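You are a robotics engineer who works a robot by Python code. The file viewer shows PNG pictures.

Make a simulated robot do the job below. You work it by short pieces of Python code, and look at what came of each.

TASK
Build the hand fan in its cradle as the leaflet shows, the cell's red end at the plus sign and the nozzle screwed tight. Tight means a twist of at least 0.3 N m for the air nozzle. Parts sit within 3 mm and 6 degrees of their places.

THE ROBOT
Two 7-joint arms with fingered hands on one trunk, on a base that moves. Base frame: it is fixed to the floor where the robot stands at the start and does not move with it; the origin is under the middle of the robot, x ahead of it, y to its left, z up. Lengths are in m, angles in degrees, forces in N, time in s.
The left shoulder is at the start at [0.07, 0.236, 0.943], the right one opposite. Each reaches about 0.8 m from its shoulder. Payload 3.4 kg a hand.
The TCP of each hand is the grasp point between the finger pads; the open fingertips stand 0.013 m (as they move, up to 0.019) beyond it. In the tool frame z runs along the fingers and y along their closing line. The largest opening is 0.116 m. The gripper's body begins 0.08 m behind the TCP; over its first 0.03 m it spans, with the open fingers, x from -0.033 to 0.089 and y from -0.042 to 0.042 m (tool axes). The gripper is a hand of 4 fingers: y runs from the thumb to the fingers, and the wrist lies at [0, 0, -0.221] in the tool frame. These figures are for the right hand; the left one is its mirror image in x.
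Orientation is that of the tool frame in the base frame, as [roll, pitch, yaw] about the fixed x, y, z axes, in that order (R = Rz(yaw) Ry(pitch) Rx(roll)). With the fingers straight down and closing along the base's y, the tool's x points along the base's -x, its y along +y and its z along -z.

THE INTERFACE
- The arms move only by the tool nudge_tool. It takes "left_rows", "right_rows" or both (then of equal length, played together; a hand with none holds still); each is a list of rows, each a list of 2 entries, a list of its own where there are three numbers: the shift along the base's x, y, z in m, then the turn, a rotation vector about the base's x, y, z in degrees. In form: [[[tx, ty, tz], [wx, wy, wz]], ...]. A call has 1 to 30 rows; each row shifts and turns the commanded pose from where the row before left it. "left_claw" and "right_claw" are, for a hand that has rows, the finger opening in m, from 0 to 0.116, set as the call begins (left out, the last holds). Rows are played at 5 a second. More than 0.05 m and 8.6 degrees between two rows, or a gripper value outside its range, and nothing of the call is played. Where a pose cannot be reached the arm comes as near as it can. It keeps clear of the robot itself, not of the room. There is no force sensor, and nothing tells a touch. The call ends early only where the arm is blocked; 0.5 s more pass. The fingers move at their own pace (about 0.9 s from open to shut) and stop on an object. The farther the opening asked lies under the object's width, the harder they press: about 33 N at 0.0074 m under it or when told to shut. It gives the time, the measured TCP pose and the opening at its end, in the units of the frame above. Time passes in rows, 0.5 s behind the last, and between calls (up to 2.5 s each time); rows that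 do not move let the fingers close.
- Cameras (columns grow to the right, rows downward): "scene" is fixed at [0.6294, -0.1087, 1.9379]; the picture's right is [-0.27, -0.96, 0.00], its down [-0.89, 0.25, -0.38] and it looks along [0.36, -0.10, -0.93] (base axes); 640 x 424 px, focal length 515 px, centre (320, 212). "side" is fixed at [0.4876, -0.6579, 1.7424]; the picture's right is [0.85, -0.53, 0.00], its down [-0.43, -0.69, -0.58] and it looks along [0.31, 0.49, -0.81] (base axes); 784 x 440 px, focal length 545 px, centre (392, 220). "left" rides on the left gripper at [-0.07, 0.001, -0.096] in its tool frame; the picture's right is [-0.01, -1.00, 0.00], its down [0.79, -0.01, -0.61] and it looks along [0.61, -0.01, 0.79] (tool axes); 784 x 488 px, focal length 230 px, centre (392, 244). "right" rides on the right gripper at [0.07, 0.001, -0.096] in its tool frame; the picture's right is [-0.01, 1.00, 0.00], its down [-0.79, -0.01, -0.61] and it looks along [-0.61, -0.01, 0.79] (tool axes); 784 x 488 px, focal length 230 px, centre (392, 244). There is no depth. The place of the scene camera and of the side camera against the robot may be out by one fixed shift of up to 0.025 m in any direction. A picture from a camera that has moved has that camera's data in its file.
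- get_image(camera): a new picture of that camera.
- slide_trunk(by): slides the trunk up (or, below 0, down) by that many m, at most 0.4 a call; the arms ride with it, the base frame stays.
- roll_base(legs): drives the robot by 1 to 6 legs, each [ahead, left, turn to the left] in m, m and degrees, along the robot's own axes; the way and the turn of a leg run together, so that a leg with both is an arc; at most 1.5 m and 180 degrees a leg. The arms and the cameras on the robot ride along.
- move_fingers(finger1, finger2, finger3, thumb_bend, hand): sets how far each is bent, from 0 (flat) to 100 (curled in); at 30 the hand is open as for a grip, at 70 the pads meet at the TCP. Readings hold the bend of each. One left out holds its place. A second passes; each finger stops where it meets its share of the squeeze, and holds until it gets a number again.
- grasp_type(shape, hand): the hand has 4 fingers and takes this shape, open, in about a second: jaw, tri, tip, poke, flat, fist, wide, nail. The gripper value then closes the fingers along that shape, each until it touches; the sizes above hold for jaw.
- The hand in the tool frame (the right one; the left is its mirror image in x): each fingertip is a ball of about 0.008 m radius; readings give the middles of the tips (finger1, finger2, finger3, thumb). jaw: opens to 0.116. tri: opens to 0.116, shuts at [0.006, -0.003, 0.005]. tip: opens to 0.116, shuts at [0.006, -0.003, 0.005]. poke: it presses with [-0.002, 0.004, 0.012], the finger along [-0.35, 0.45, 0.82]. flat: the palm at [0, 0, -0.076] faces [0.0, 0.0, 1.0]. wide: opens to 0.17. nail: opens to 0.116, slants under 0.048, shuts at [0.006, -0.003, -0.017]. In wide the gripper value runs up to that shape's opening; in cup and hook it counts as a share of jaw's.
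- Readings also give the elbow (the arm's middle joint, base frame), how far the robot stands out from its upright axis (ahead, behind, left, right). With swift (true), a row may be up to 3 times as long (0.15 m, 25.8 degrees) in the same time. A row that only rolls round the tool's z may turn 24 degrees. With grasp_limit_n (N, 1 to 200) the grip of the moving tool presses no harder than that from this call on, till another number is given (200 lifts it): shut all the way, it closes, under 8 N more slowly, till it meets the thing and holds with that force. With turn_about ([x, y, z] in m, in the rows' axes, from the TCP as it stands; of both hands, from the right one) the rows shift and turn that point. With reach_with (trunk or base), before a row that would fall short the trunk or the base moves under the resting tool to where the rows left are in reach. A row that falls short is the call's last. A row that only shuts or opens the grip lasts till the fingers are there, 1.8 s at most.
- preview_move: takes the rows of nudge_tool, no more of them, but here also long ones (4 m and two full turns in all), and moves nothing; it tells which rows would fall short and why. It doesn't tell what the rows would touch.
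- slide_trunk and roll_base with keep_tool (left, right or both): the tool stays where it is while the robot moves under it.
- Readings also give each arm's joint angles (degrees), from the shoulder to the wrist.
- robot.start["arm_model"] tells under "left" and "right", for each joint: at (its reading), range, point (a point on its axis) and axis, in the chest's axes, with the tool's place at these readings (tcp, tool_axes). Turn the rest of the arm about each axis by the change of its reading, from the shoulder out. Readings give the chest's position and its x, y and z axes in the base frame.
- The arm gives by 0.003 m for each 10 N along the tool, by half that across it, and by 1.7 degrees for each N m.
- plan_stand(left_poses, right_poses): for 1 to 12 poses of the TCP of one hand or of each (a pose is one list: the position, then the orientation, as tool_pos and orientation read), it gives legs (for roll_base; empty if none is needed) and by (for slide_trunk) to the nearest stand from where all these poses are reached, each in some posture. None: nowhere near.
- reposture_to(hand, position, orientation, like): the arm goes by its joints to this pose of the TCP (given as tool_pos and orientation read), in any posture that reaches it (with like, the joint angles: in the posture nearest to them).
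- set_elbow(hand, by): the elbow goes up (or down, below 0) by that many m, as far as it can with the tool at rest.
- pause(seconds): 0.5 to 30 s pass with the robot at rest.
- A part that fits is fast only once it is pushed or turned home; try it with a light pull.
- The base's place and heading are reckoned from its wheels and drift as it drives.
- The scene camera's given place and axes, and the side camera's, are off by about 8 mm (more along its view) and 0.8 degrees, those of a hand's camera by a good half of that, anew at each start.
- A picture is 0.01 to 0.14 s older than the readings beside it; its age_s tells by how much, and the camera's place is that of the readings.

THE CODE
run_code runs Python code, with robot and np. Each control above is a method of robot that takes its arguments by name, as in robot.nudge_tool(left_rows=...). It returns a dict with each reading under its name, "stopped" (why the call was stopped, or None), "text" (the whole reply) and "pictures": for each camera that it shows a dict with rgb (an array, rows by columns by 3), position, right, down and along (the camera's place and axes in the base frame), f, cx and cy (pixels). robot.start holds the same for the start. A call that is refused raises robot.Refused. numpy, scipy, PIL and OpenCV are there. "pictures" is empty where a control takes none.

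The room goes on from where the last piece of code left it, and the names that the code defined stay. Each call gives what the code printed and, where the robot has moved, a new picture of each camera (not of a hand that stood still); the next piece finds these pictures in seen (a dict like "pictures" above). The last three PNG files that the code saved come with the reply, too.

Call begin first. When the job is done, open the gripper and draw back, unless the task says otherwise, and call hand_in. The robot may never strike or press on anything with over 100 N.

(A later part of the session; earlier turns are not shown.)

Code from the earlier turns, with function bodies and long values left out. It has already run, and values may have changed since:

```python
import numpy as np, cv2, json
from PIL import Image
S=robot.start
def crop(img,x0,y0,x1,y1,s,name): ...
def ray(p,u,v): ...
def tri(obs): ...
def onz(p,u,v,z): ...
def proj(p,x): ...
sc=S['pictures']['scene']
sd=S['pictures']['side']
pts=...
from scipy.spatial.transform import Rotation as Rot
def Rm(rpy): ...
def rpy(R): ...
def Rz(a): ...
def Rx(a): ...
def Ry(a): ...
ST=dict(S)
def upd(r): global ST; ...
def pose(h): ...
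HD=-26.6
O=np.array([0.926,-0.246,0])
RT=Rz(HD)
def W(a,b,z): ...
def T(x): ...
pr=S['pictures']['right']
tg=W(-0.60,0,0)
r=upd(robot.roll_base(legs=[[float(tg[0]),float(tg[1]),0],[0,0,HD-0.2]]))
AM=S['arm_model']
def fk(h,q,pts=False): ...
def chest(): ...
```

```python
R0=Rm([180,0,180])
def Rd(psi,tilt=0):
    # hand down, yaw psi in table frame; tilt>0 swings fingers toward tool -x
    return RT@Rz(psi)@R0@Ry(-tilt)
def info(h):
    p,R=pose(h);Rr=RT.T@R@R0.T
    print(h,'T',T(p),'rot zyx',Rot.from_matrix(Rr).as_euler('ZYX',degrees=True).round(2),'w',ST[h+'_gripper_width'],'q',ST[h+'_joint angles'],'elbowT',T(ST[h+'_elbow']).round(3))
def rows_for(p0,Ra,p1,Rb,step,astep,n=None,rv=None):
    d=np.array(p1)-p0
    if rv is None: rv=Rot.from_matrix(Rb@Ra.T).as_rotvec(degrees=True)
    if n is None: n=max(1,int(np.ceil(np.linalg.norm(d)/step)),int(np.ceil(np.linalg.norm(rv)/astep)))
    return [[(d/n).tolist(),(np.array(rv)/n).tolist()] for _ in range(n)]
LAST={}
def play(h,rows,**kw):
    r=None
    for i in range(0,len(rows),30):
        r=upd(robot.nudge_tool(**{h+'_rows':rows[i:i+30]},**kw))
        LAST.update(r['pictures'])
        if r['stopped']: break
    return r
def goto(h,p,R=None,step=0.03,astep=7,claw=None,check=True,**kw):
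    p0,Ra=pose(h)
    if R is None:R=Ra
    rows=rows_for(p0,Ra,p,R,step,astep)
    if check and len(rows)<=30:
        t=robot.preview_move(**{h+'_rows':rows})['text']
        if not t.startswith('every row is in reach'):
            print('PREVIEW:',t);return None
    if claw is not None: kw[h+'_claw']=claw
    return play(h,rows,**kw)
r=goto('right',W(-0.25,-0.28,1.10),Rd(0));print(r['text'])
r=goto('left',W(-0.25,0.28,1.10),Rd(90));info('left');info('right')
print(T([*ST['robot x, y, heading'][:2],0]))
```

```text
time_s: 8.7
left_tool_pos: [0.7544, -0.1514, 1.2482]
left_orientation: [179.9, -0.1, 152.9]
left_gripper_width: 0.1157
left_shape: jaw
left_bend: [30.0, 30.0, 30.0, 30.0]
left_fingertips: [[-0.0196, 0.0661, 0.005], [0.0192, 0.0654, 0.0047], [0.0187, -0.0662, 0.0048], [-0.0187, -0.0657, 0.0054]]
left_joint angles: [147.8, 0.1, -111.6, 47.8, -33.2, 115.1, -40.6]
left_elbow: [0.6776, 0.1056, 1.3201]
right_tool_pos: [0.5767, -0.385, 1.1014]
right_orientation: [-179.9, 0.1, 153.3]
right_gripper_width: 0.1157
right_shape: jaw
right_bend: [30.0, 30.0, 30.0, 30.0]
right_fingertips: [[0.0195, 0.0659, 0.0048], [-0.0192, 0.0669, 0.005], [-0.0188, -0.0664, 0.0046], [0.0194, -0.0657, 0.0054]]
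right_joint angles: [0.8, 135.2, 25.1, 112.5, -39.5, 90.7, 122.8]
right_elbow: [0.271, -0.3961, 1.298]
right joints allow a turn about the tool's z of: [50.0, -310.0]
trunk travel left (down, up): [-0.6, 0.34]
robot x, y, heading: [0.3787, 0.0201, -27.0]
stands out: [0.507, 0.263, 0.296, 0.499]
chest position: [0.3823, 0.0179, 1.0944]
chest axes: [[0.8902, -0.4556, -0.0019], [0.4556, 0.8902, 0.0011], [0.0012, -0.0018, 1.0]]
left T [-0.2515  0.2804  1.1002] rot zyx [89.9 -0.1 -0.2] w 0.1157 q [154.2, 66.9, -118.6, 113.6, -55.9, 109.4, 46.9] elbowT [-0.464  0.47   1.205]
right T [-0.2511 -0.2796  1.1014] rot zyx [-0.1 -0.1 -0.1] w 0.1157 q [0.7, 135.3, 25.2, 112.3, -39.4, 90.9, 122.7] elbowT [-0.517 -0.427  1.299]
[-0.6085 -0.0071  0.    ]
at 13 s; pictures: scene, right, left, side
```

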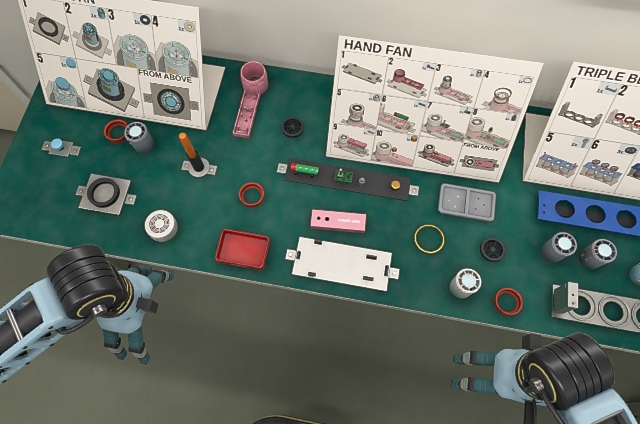

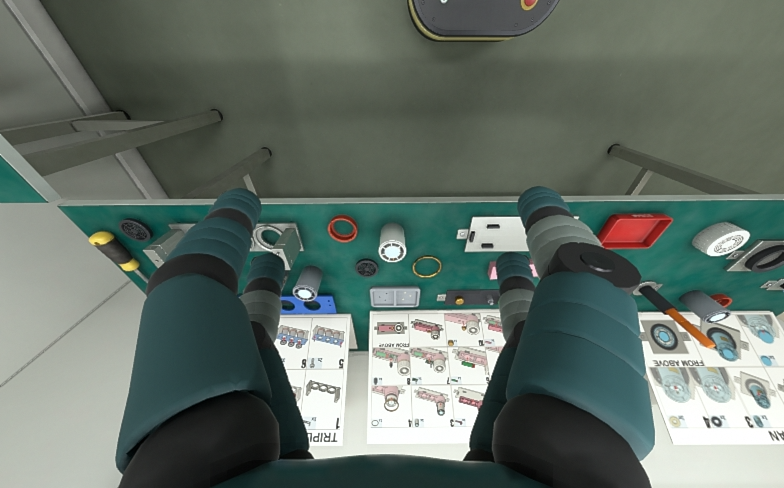

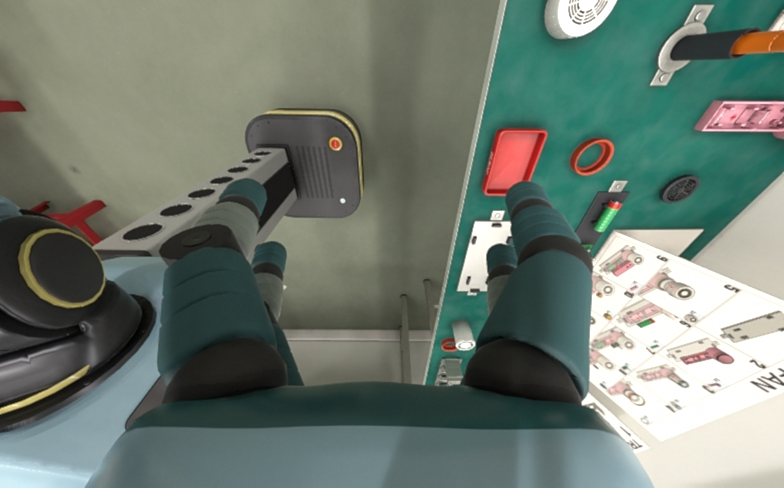

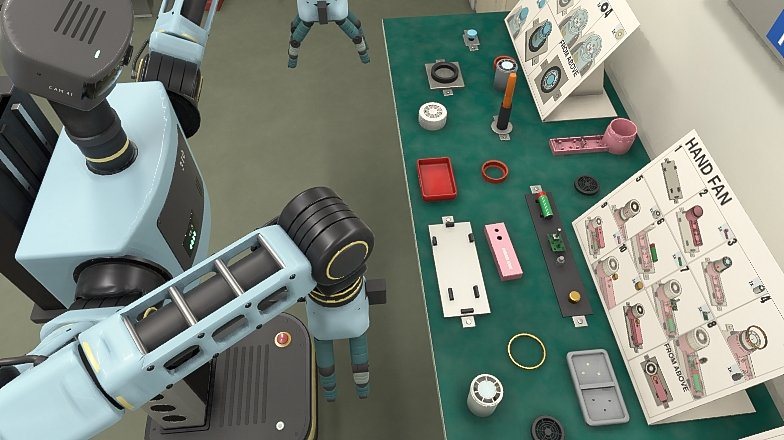

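```python
r=upd(robot.roll_base(legs=[[0.32,0.0,0]]));print(T([*ST['robot x, y, heading'][:2],0]),ST['robot x, y, heading'])
info('left');info('right')
r=goto('right',W(0.20,-0.13,1.0),Rd(0,25));info('right')
p=robot.get_image(camera='right')['pictures']['right'];LAST['right']=p
crop(np.asarray(p['rgb'])[::-1,::-1],200,30,584,488,3,'a.png')
```

```text
[-0.2829 -0.0126  0.    ] [0.6674, -0.1306, -27.1]
left T [0.0717 0.2785 1.0983] rot zyx [89.8 -0.2 -0.1] w 0.1157 q [154.2, 66.8, -118.6, 113.4, -55.9, 109.5, 46.8] elbowT [-0.138  0.465  1.207]
right T [ 0.0745 -0.2841  1.1013] rot zyx [-0.3 -0.1 -0.1] w 0.1157 q [0.7, 135.3, 25.2, 112.2, -39.4, 90.9, 122.6] elbowT [-0.192 -0.433  1.296]
right T [ 0.2007 -0.1306  0.9993] rot zyx [  0.2 -25.1  -0.1] w 0.1157 q [-41.2, 144.6, 57.5, 115.7, -79.6, 65.6, 161.8] elbowT [-0.052 -0.385  1.261]
at 18 s; pictures: scene, right, left, side, a.png
```

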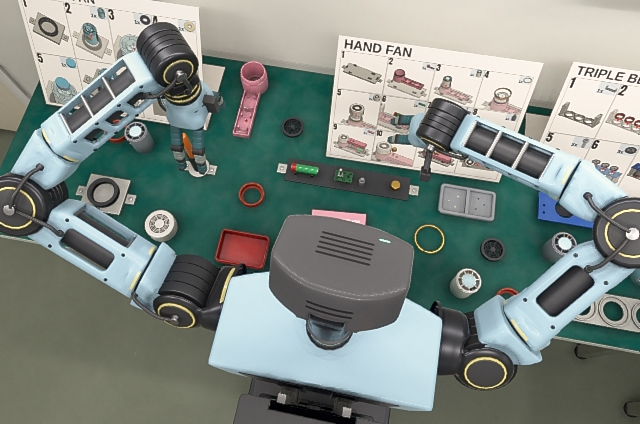

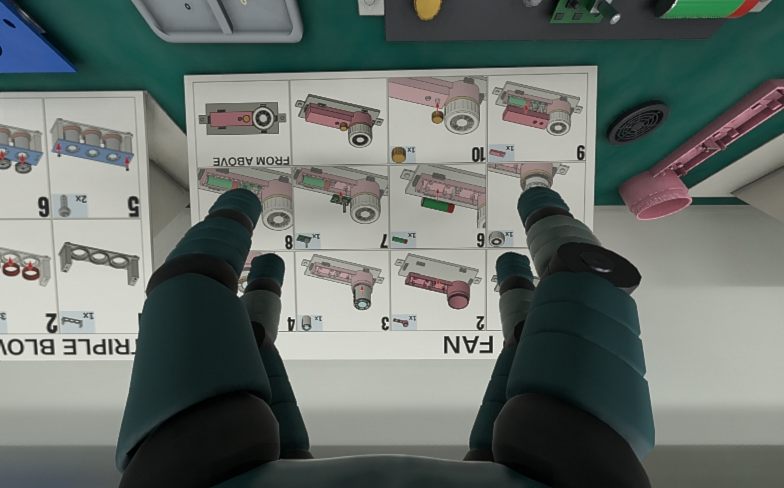

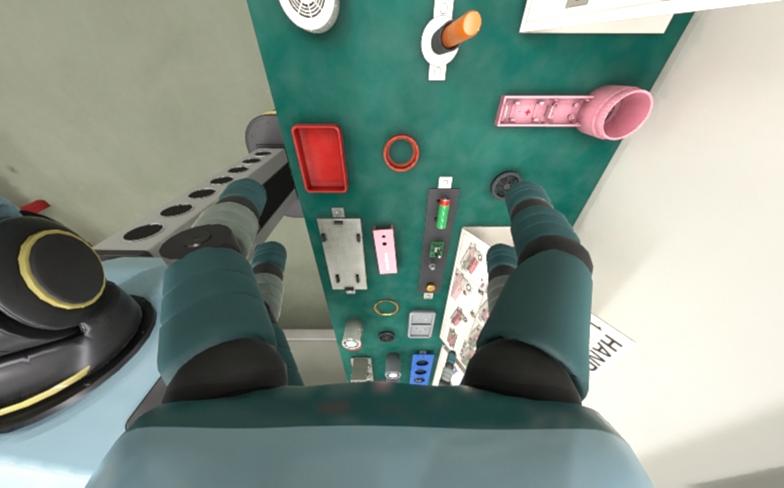

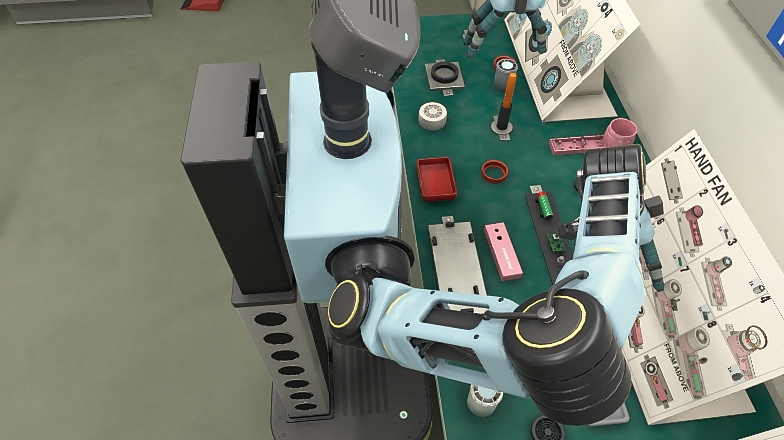

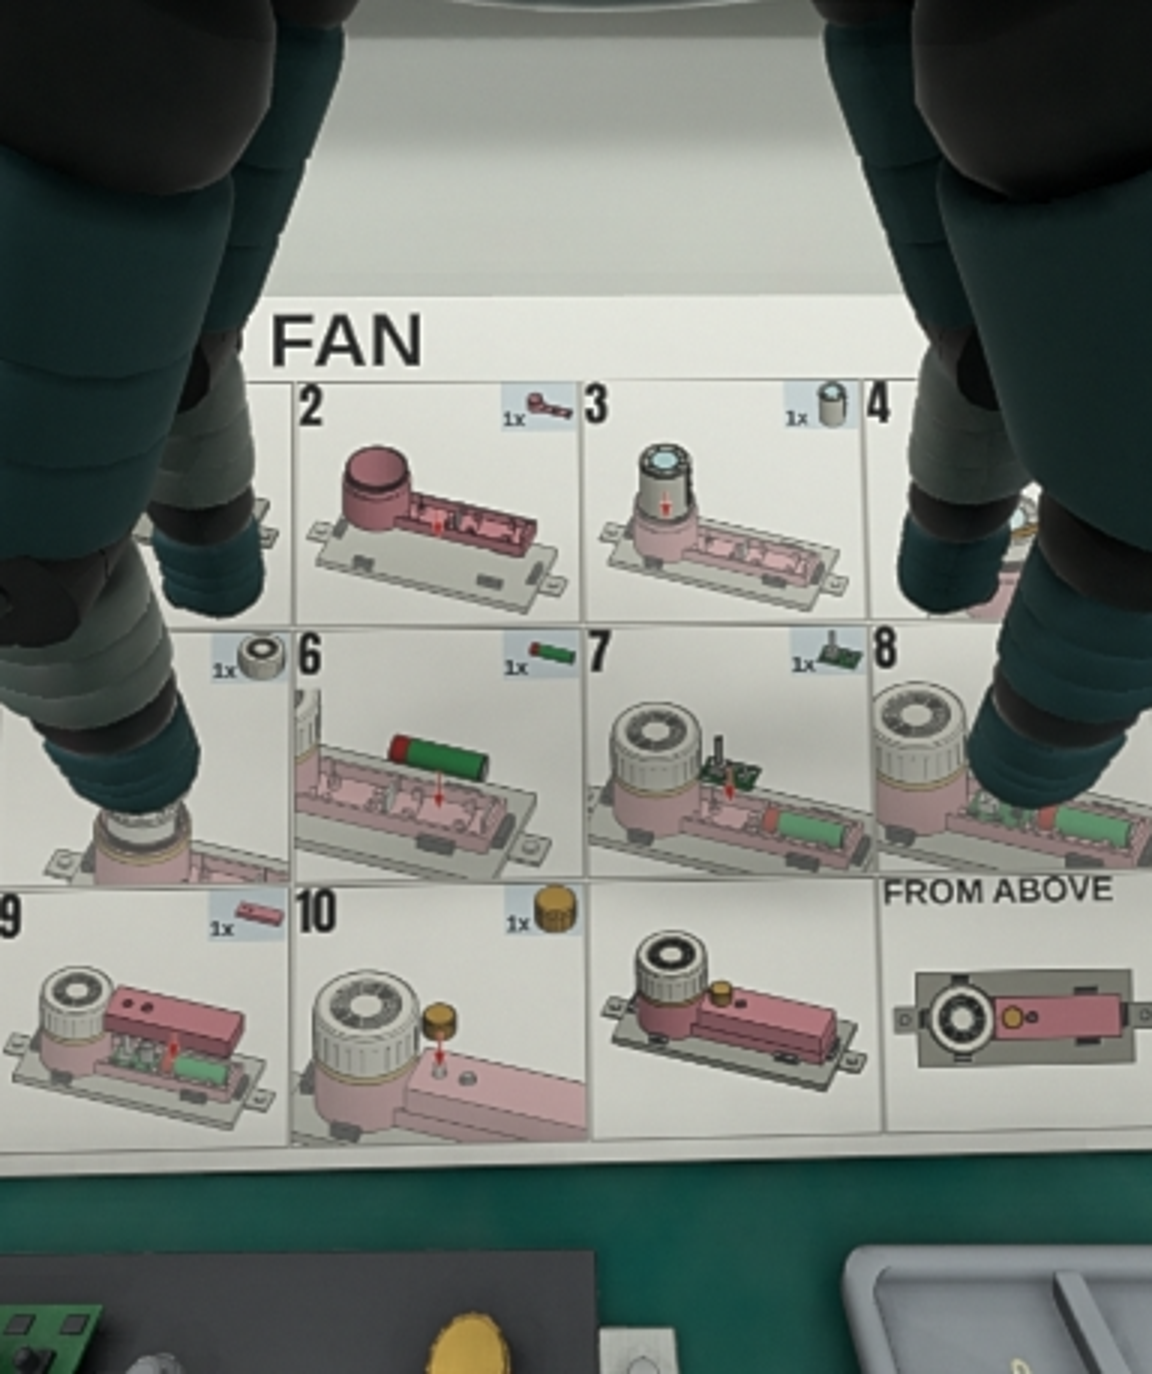

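```python
DB=[]
def snap(cam,tag=''):
    r=robot.get_image(camera=cam);upd(r);p=dict(r['pictures'][cam]);p['rgb']=np.asarray(p['rgb']).copy()
    p['cam']=cam;p['tag']=tag;p['base']=tuple(ST['robot x, y, heading'])
    if cam in('left','right'):
        p['tp'],p['tR']=pose(cam);p['tips']=np.array(ST[cam+'_fingertips']);p['q']=ST[cam+'_joint angles']
    DB.append(p);LAST[cam]=p
    return p
p=snap('right','leaf0')
print(robot.get_image(camera='right')['text'])
for uv in [(185,75),(597,66)]: print(T(onz(p,*uv,0.772)))
r=goto('right',W(0.26,-0.20,1.0),Rd(0,40));info('right')
p=snap('right','leaf1')
crop(np.asarray(p['rgb'])[::-1,::-1],200,130,584,488,3,'a.png')
```

```text
taken
[ 0.2345 -0.3603  0.772 ]
[0.2284 0.091  0.772 ]
right T [ 0.2586 -0.1991  1.0018] rot zyx [  0.  -39.7   0.2] w 0.1157 q [-39.6, 133.6, 48.7, 118.8, -100.3, 56.7, 162.3] elbowT [-0.075 -0.432  1.237]
at 20 s; pictures: scene, right, side, a.png
```

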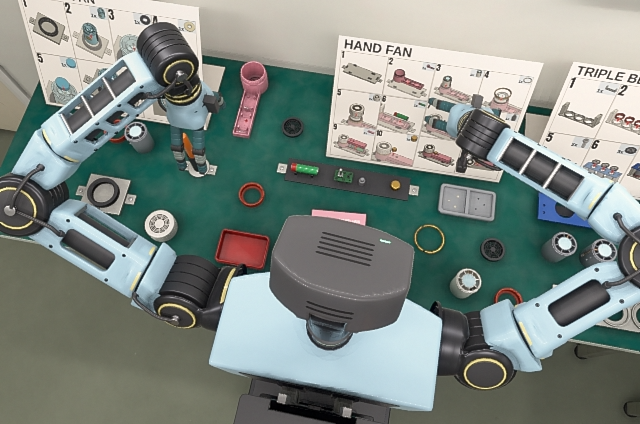

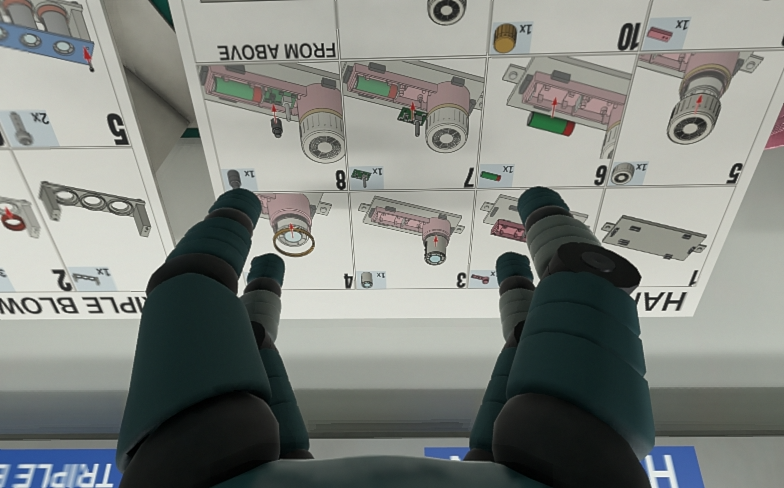

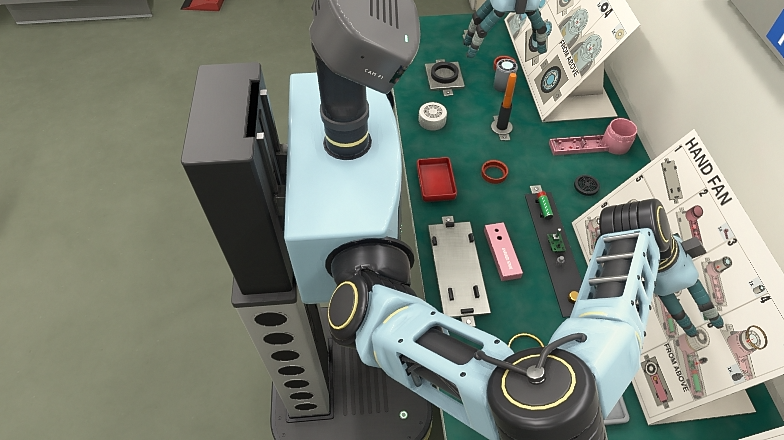

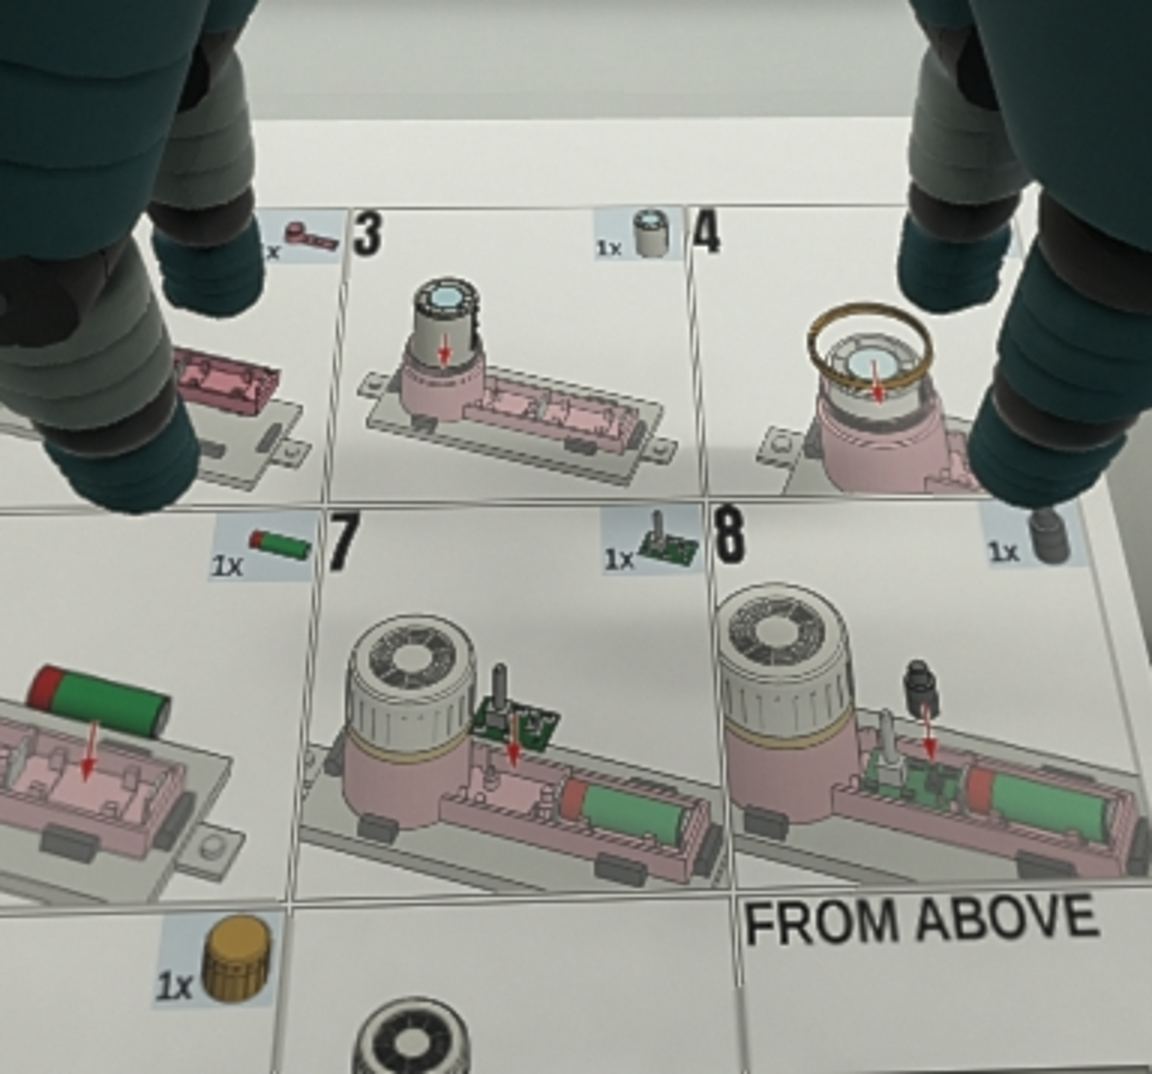

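```python
sift=cv2.SIFT_create(contrastThreshold=0.02)
def feats(p,mask=None):
    g=cv2.cvtColor(p['rgb'].astype(np.uint8),cv2.COLOR_RGB2GRAY)
    k,d=sift.detectAndCompute(g,mask)
    return np.array([x.pt for x in k])-0.25+0.5,d
def match(d1,d2,ratio=0.75):
    m=cv2.BFMatcher().knnMatch(d1,d2,k=2)
    return [(a.queryIdx,a.trainIdx) for a,b in m if a.distance<ratio*b.distance]
k1,d1=feats(DB[0]);k2,d2=feats(DB[1]);P=[]
for i,j in match(d1,d2):
    if np.linalg.norm(k1[i]-k2[j])<8: continue
    x,e=tri([(DB[0],*k1[i]),(DB[1],*k2[j])])
    if e[0]<0.002:P.append([*T(x),e[0]])
P=np.array(P);P=P[(P[:,1]>-0.36)&(P[:,1]<0.09)&(P[:,2]>0.75)&(P[:,2]<1.05)&(P[:,0]>0.2)&(P[:,0]<0.5)];print(len(P))
A=np.c_[np.ones(len(P)),P[:,1],P[:,2]-0.77]
for it in range(3):
    c=np.linalg.lstsq(A,P[:,0],rcond=None)[0];e=A@c-P[:,0];k=abs(e)<max(0.003,2*e.std());A=A[k];P=P[k]
print(c,e.std(),P[:,3].mean())
```

```text
135
[ 0.1965 -0.02    0.6067] 0.001319524041635641 0.00073498939843452
at 20 s; pictures: none, as the robot has not moved
```

```python
r=goto('right',W(0.312,-0.19,1.06),Rd(0,42));info('right')
p=snap('right','leaf2')
crop(np.asarray(p['rgb'])[::-1,::-1],270,270,570,488,4.5,'a.png')
```

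```text
right T [ 0.3119 -0.1905  1.0608] rot zyx [  0.  -42.2  -0. ] w 0.1157 q [-41.7, 140.4, 54.2, 103.4, -92.8, 57.4, 152.6] elbowT [-0.057 -0.405  1.25 ]
at 21 s; pictures: scene, right, side, a.png
```

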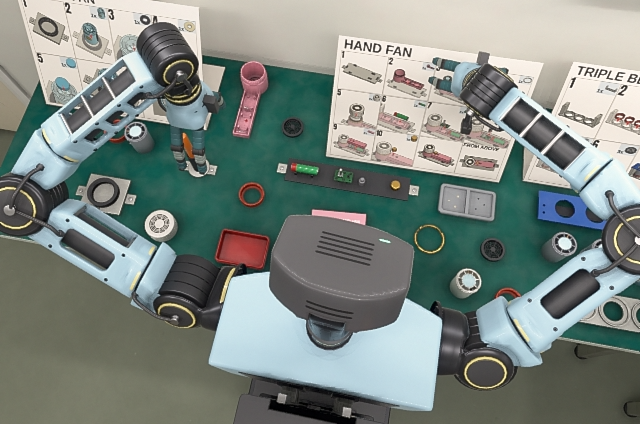

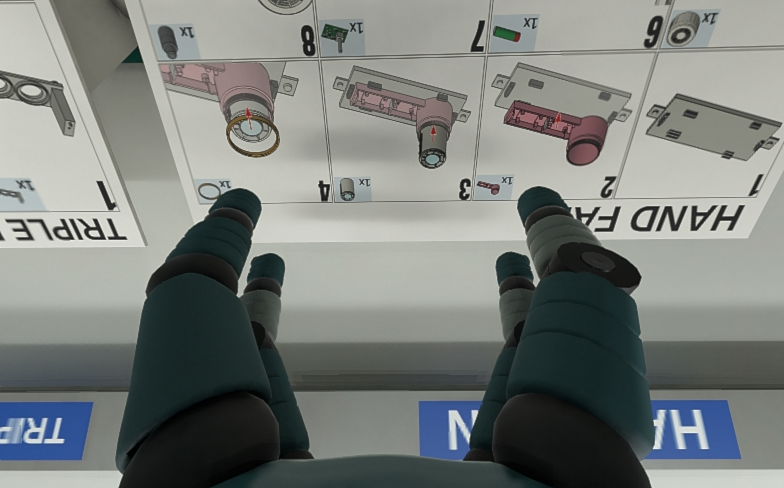

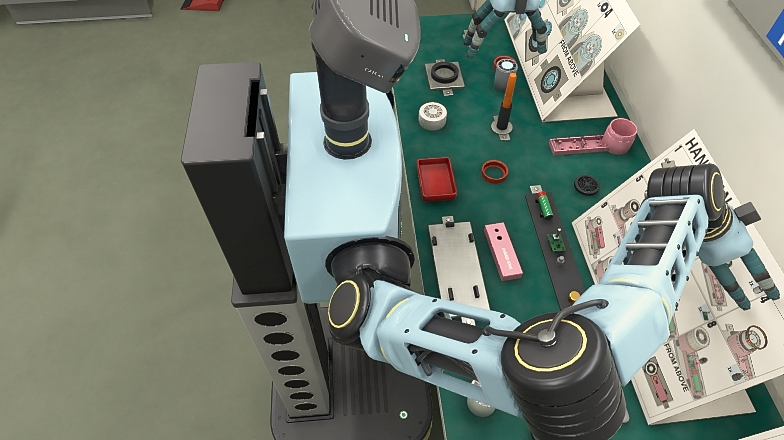

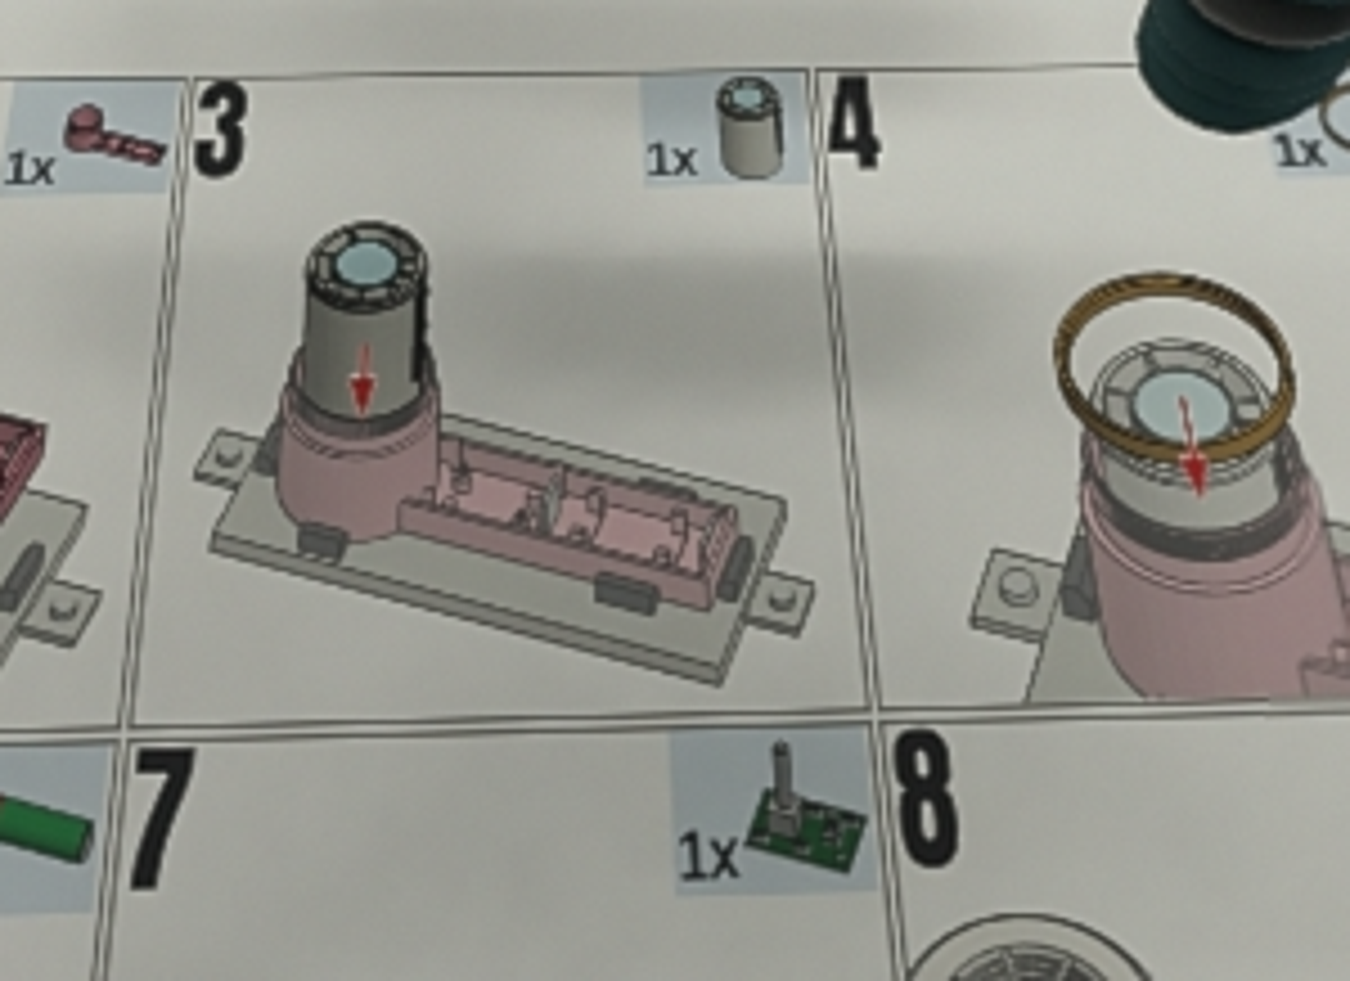

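```python
r=goto('right',W(0.16,-0.17,1.0),Rd(0,10));info('right')
r=goto('right',W(0.10,-0.10,0.97),Rd(0,-10));info('right');snap('right','c0')
r=goto('right',W(0.10,-0.10,0.95),Rd(45,0));info('right');snap('right','c1')
r=goto('right',W(0.08,-0.05,0.93),Rd(90,0));info('right');snap('right','c2')
Image.fromarray(DB[-3]['rgb']).save('a.png');Image.fromarray(DB[-2]['rgb']).save('b.png')
```

```text
right T [ 0.1606 -0.1697  0.9982] rot zyx [ -0.1 -10.   -0.2] w 0.1157 q [-41.4, 138.1, 58.1, 113.2, -65.7, 76.3, 149.9] elbowT [-0.06  -0.412  1.249]
right T [ 0.0991 -0.1014  0.9702] rot zyx [ 0.  10.  -0.1] w 0.1157 q [-63.3, 146.7, 77.7, 106.3, -58.7, 90.3, 159.1] elbowT [ 0.003 -0.375  1.196]
right T [ 0.1001 -0.0994  0.949 ] rot zyx [45.2  0.2  0.1] w 0.1157 q [-57.1, 145.7, 70.4, 115.6, -65.3, 79.3, 118.6] elbowT [-0.008 -0.38   1.218]
PREVIEW: right hand would fall short: row 3, 4, 5, 6, 7 (row 3: joint 1, 2 at its end (1 is at the shoulder); short by 0.005 m and 3.0 degrees; another posture of the arm reaches the last pose; with reach_with the robot looks for a place from which the rows are in reach)
right fingertips at the last pose, as now bent (base frame): [[0.908, -0.313, 0.926], [0.925, -0.279, 0.926], [1.043, -0.339, 0.926], [1.026, -0.373, 0.926]]
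right T [ 0.1001 -0.0994  0.949 ] rot zyx [45.2  0.2  0.1] w 0.1157 q [-57.1, 145.7, 70.4, 115.6, -65.3, 79.3, 118.6] elbowT [-0.008 -0.38   1.218]
at 26 s; pictures: scene, right, side, a.png, b.png
```

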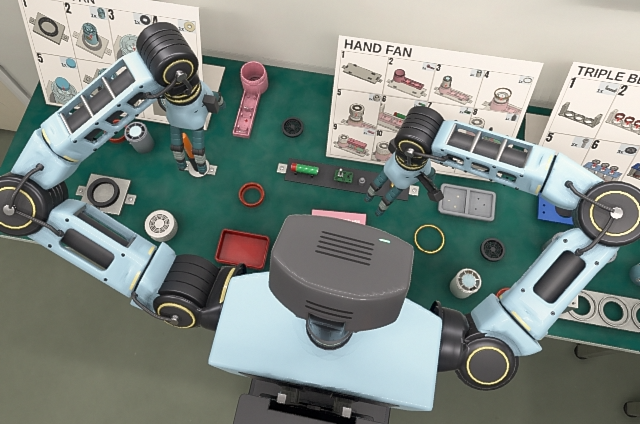

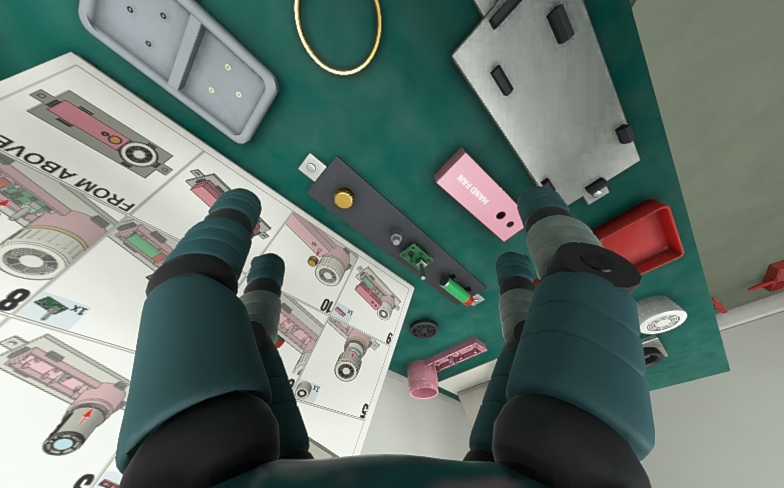

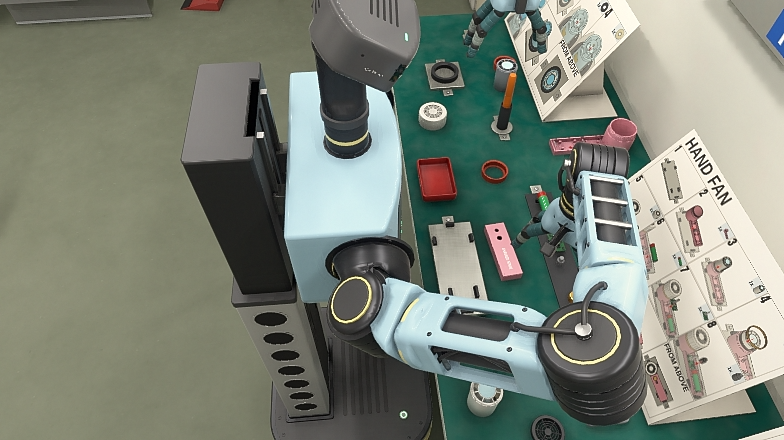

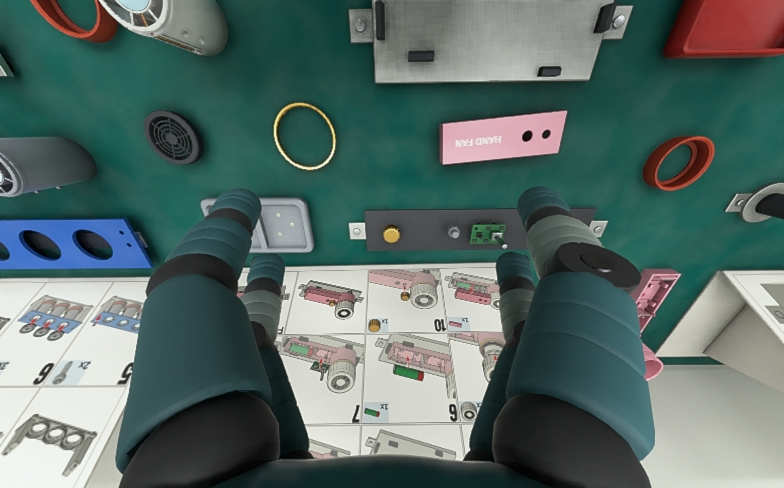

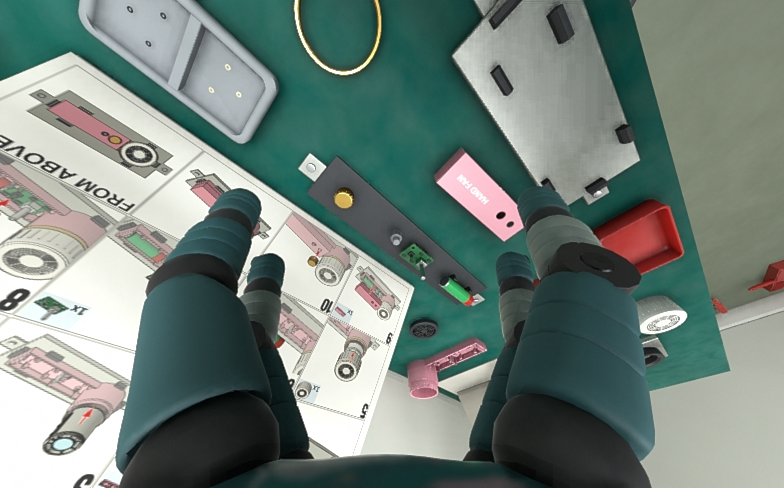

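```python
from scipy.optimize import least_squares
def rodr(ax,a):
    K=np.array([[0,-ax[2],ax[1]],[ax[2],0,-ax[0]],[-ax[1],ax[0],0]]);return np.eye(3)+np.sin(a)*K+(1-np.cos(a))*K@K
AX={h:[np.array(a)/np.linalg.norm(a) for a in AM[h]['axis']] for h in AM};PT={h:np.array(AM[h]['point']) for h in AM}
def fk(h,q,pts=False):
    m=AM[h];R=np.eye(3);t=np.zeros(3);P=[];A=[]
    for i in range(7):
        p=PT[h][i];P.append(R@p+t);A.append(R@AX[h][i])
        Ri=rodr(AX[h][i],np.radians(q[i]-m['at'][i]));t=R@(p-Ri@p)+t;R=R@Ri
    x=R@np.array(m['tcp'])+t;Rt=R@np.array(m['tool_axes']).T
    return (x,Rt,np.array(P),np.array(A)) if pts else (x,Rt)
def ik(h,x,R,q0,iters=120):
    rg=np.array(AM[h]['range']);mid=rg.mean(1);hw=(rg[:,1]-rg[:,0])/2;q=np.array(q0,float)
    for it in range(iters):
        y,Ry_,P,A=fk(h,q,True)
        e=np.r_[x-y,0.2*Rot.from_matrix(R@Ry_.T).as_rotvec()]
        J=np.r_[np.cross(A,y-P).T,0.2*A.T];Jp=J.T@np.linalg.inv(J@J.T+1e-5*np.eye(6))
        u=(q-mid)/hw;g=-0.25*u**5*(100/hw) if it<iters-10 else 0*u
        dq=Jp@e+(np.eye(7)-Jp@J)@g;dq*=min(1,0.3/max(1e-9,abs(dq).max()))
        q=np.clip(q+np.degrees(dq),rg[:,0],rg[:,1])
    return q,np.linalg.norm(e),np.minimum(q-rg[:,0],rg[:,1]-q).min(),P[3]
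def ikT(h,pT,R,q0,dz=0,da=0,db=0):
    c,C=chest();c=c+RT@np.array([da,db,dz]);q,e,m,el=ik(h,C.T@(W(*pT)-c),C.T@R,q0)
    return q,e,m,T(c+C@el)
for dz in [0,0.1,0.2]:
  print('dz',dz)
  for pT in [(-0.03,0.06,0.83),(-0.03,-0.05,0.83),(-0.03,0.06,0.95),(0.17,0.05,0.82),(0.17,-0.1,0.82),(-0.03,-0.28,0.85)]:
    q,e,m,el=ikT('right',pT,Rd(90),[90,50,-70,100,-50,70,50],dz)
    print(pT,q.round(0),round(e,4),round(m),el.round(2))
```

```text
dz 0
(-0.03, 0.06, 0.83) [  98.    1. -102.  115.  -88.   76.  112.] 0.0 24 [ 0.06 -0.22  1.13]
(-0.03, -0.05, 0.83) [  99.   24. -106.  135.  -92.   75.  109.] 0.0 9 [ 0.04 -0.34  1.13]
(-0.03, 0.06, 0.95) [120.   3. -94. 113. -63.  76. 105.] 0.0 26 [ 0.02 -0.23  1.23]
(0.17, 0.05, 0.82) [  91.    2. -100.   76.  -87.   80.   74.] 0.0 25 [ 0.06 -0.23  1.09]
(0.17, -0.1, 0.82) [  92.   31. -102.  100.  -90.   79.   68.] 0.0 36 [ 0.03 -0.37  1.1 ]
(-0.03, -0.28, 0.85) [ 48.  99. -55. 144. -94.  82.  57.] 0.0689 0 [-0.22 -0.52  1.12]
dz 0.1
(-0.03, 0.06, 0.83) [  76.    1. -106.  108. -109.   79.  110.] 0.0 24 [ 0.05 -0.23  1.12]
(-0.03, -0.05, 0.83) [  77.   25. -109.  128. -116.   78.  107.] 0.0 16 [ 0.03 -0.34  1.12]
(-0.03, 0.06, 0.95) [ 103.    1. -101.  115.  -83.   75.  112.] 0.0 24 [ 0.05 -0.22  1.25]
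(0.17, 0.05, 0.82) [  75.   -0.  -99.   68. -101.   76.   71.] 0.0 23 [ 0.05 -0.22  1.12]
(0.17, -0.1, 0.82) [  76.   29. -100.   93. -103.   74.   66.] 0.0 41 [ 0.03 -0.35  1.13]
(-0.03, -0.28, 0.85) [  39.   89.  -72.  144. -119.   73.   61.] 0.0151 0 [-0.19 -0.52  1.17]
dz 0.2
(-0.03, 0.06, 0.83) [  57.    2. -108.   95. -126.   77.  102.] 0.0 25 [ 0.01 -0.23  1.14]
(-0.03, -0.05, 0.83) [  57.   25. -109.  114. -132.   76.   99.] 0.0 30 [-0.   -0.34  1.15]
(-0.03, 0.06, 0.95) [  80.    1. -106.  110. -105.   79.  111.] 0.0 24 [ 0.05 -0.23  1.24]
(0.17, 0.05, 0.82) [  61.   -7.  -98.   50. -111.   69.   62.] 0.0 16 [ 0.02 -0.19  1.16]
(0.17, -0.1, 0.82) [  63.   23.  -99.   78. -112.   67.   61.] 0.0 46 [ 0.01 -0.33  1.17]
(-0.03, -0.28, 0.85) [  28.   77.  -78.  131. -134.   65.   62.] 0.0 13 [-0.17 -0.51  1.22]
at 26 s; pictures: none, as the robot has not moved
```

```python
r=goto('right',W(0.12,-0.20,1.10),Rd(70,0));info('right')
r=upd(robot.slide_trunk(by=0.12));info('right');info('left')
q,e,m,el=ikT('right',(0.14,-0.15,1.2),Rd(90),[90,50,-70,100,-50,70,50]);print(q,e,m,el)
r=upd(robot.reposture_to(hand='right',position=W(0.14,-0.15,1.2).tolist(),orientation=rpy(Rd(90)).tolist(),like=q.tolist()));info('right');print(r['text'])
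```

```text
right T [ 0.1204 -0.1991  1.1028] rot zyx [69.8 -0.3 -0. ] w 0.1157 q [-43.3, 133.7, 75.5, 101.8, -54.8, 102.7, 75.0] elbowT [-0.073 -0.429  1.241]
right T [ 0.121  -0.1994  1.221 ] rot zyx [69.7 -0.2 -0. ] w 0.1157 q [-42.7, 133.9, 74.6, 101.9, -54.6, 102.3, 74.9] elbowT [-0.069 -0.425  1.36 ]
left T [0.072  0.2774 1.2185] rot zyx [89.9 -0.2 -0.1] w 0.1157 q [154.2, 66.9, -118.5, 113.5, -56.0, 109.5, 46.9] elbowT [-0.14   0.468  1.323]
[ 130.7084   37.4615 -102.5899   97.6261  -56.6934   98.6165   58.5369] 1.4172170427489705e-16 16.38349403749899 [-0.0359 -0.3915  1.3604]
right T [ 0.1403 -0.1507  1.1997] rot zyx [90.2 -0.1  0.2] w 0.1157 q [128.6, 37.8, -99.8, 97.8, -57.9, 100.0, 59.5] elbowT [-0.033 -0.398  1.354]
time_s: 35.7
left_tool_pos: [1.1146, -0.0299, 1.2188]
left_orientation: [-179.8, 0.2, -116.8]
left_gripper_width: 0.1157
left_shape: jaw
left_bend: [30.0, 30.0, 30.0, 30.0]
left_fingertips: [[-0.0196, 0.0661, 0.005], [0.0192, 0.0654, 0.0047], [0.0187, -0.0662, 0.0048], [-0.0187, -0.0657, 0.0054]]
left_joint angles: [154.3, 66.9, -118.5, 113.5, -55.9, 109.6, 46.9]
left_elbow: [1.0093, 0.2312, 1.3237]
right_tool_pos: [0.984, -0.4436, 1.1997]
right_orientation: [179.8, 0.1, -116.4]
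right_gripper_width: 0.1157
right_shape: jaw
right_bend: [30.0, 30.0, 30.0, 30.0]
right_fingertips: [[0.0195, 0.0659, 0.0048], [-0.0192, 0.0669, 0.005], [-0.0188, -0.0664, 0.0046], [0.0194, -0.0657, 0.0054]]
right_joint angles: [128.6, 37.8, -99.8, 97.8, -57.9, 100.0, 59.5]
right_elbow: [0.7179, -0.5872, 1.3539]
trunk travel left (down, up): [-0.719, 0.221]
robot x, y, heading: [0.6674, -0.1306, -27.1]
stands out: [0.502, 0.263, 0.55, 0.448]
chest position: [0.6699, -0.1284, 1.2119]
chest axes: [[0.8893, -0.4572, -0.0023], [0.4572, 0.8893, -0.0006], [0.0023, -0.0005, 1.0]]
at 36 s; pictures: scene, right, left, side
```

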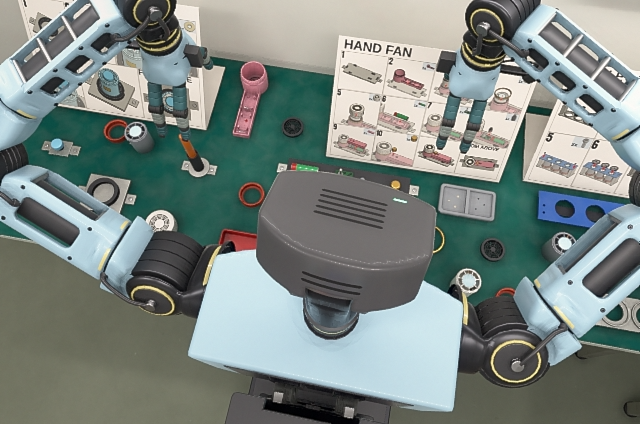

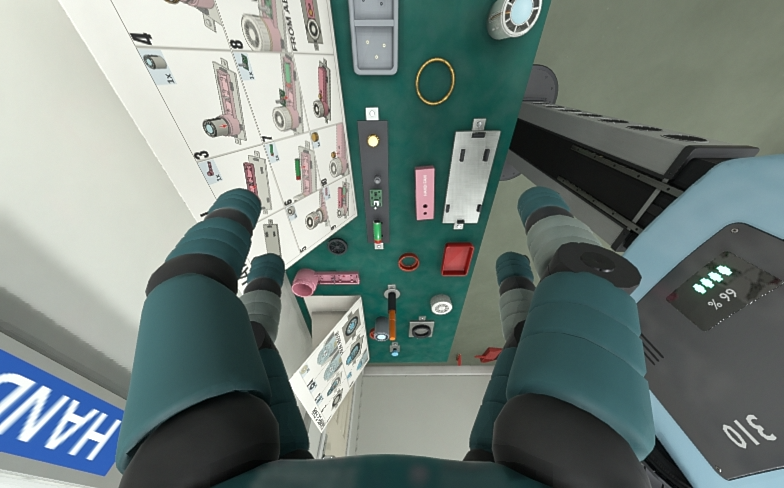

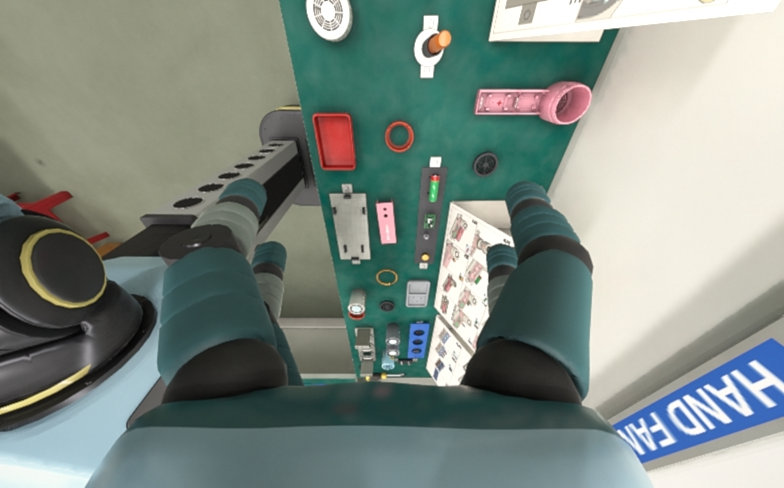

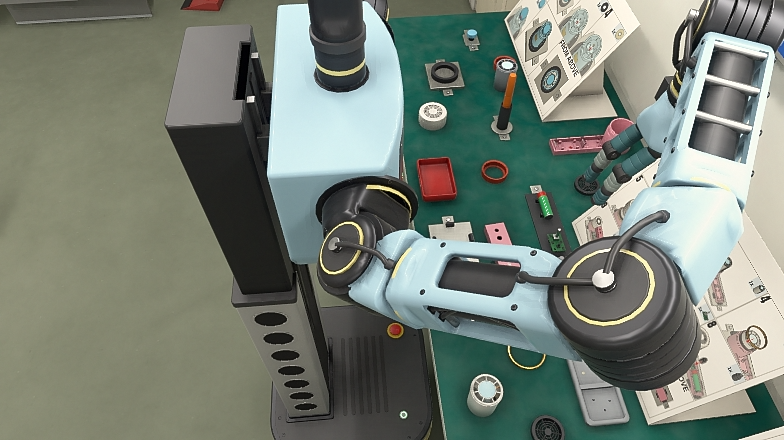

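```python
def tour(h,L):
    for (a,b,z,psi,tilt,tag) in L:
        r=goto(h,W(a,b,z),Rd(psi,tilt if h=='right' else -tilt))
        info(h)
        if r is not None and tag: snap(h,tag)
def sheet(ps,name,cols=2):
    ims=[p['rgb'] for p in ps]
    while len(ims)%cols: ims.append(np.zeros_like(ims[0]))
    Image.fromarray(np.vstack([np.hstack(ims[i:i+cols]) for i in range(0,len(ims),cols)]).astype(np.uint8)).save(name)
n0=len(DB)
tour('right',[(0.08,-0.10,1.0,90,0,'c3'),(0.06,-0.03,0.92,90,-10,'c4'),(0.05,-0.02,0.92,135,0,'c5'),(0.04,0.0,0.92,180,-5,'c6'),(0.07,-0.02,0.92,110,-25,'c7'),(0.05,-0.02,0.92,45,-10,'c8')])
sheet(DB[n0:],'a.png')
```

```text
right T [ 0.082  -0.0979  0.9986] rot zyx [89.7  0.3  0.1] w 0.1157 q [114.8, 34.6, -112.4, 122.0, -76.4, 73.4, 80.9] elbowT [ 0.004 -0.384  1.303]
right T [ 0.0586 -0.03    0.9218] rot zyx [89.9  9.8 -0.3] w 0.1157 q [105.7, 9.2, -115.9, 110.3, -81.9, 73.0, 94.9] elbowT [ 0.052 -0.265  1.273]
right T [ 0.0491 -0.0215  0.9192] rot zyx [135.    0.2  -0. ] w 0.1157 q [103.7, 16.1, -114.7, 116.5, -87.3, 65.9, 51.2] elbowT [ 0.048 -0.301  1.267]
right T [0.0414 0.0005 0.9203] rot zyx [-179.7    4.6   -0.2] w 0.1157 q [103.9, 11.4, -113.7, 117.8, -92.3, 66.3, 14.1] elbowT [ 0.052 -0.277  1.266]
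right T [ 0.0685 -0.0197  0.9213] rot zyx [109.9  25.2   0.2] w 0.1157 q [104.3, -5.2, -117.1, 100.7, -84.2, 85.1, 80.7] elbowT [ 0.048 -0.202  1.27 ]
right T [ 0.0517 -0.0213  0.9188] rot zyx [44.8 10.1 -0.1] w 0.1157 q [104.3, 9.4, -115.8, 106.1, -74.3, 71.2, 133.2] elbowT [ 0.051 -0.268  1.269]
at 49 s; pictures: scene, right, side, a.png
```

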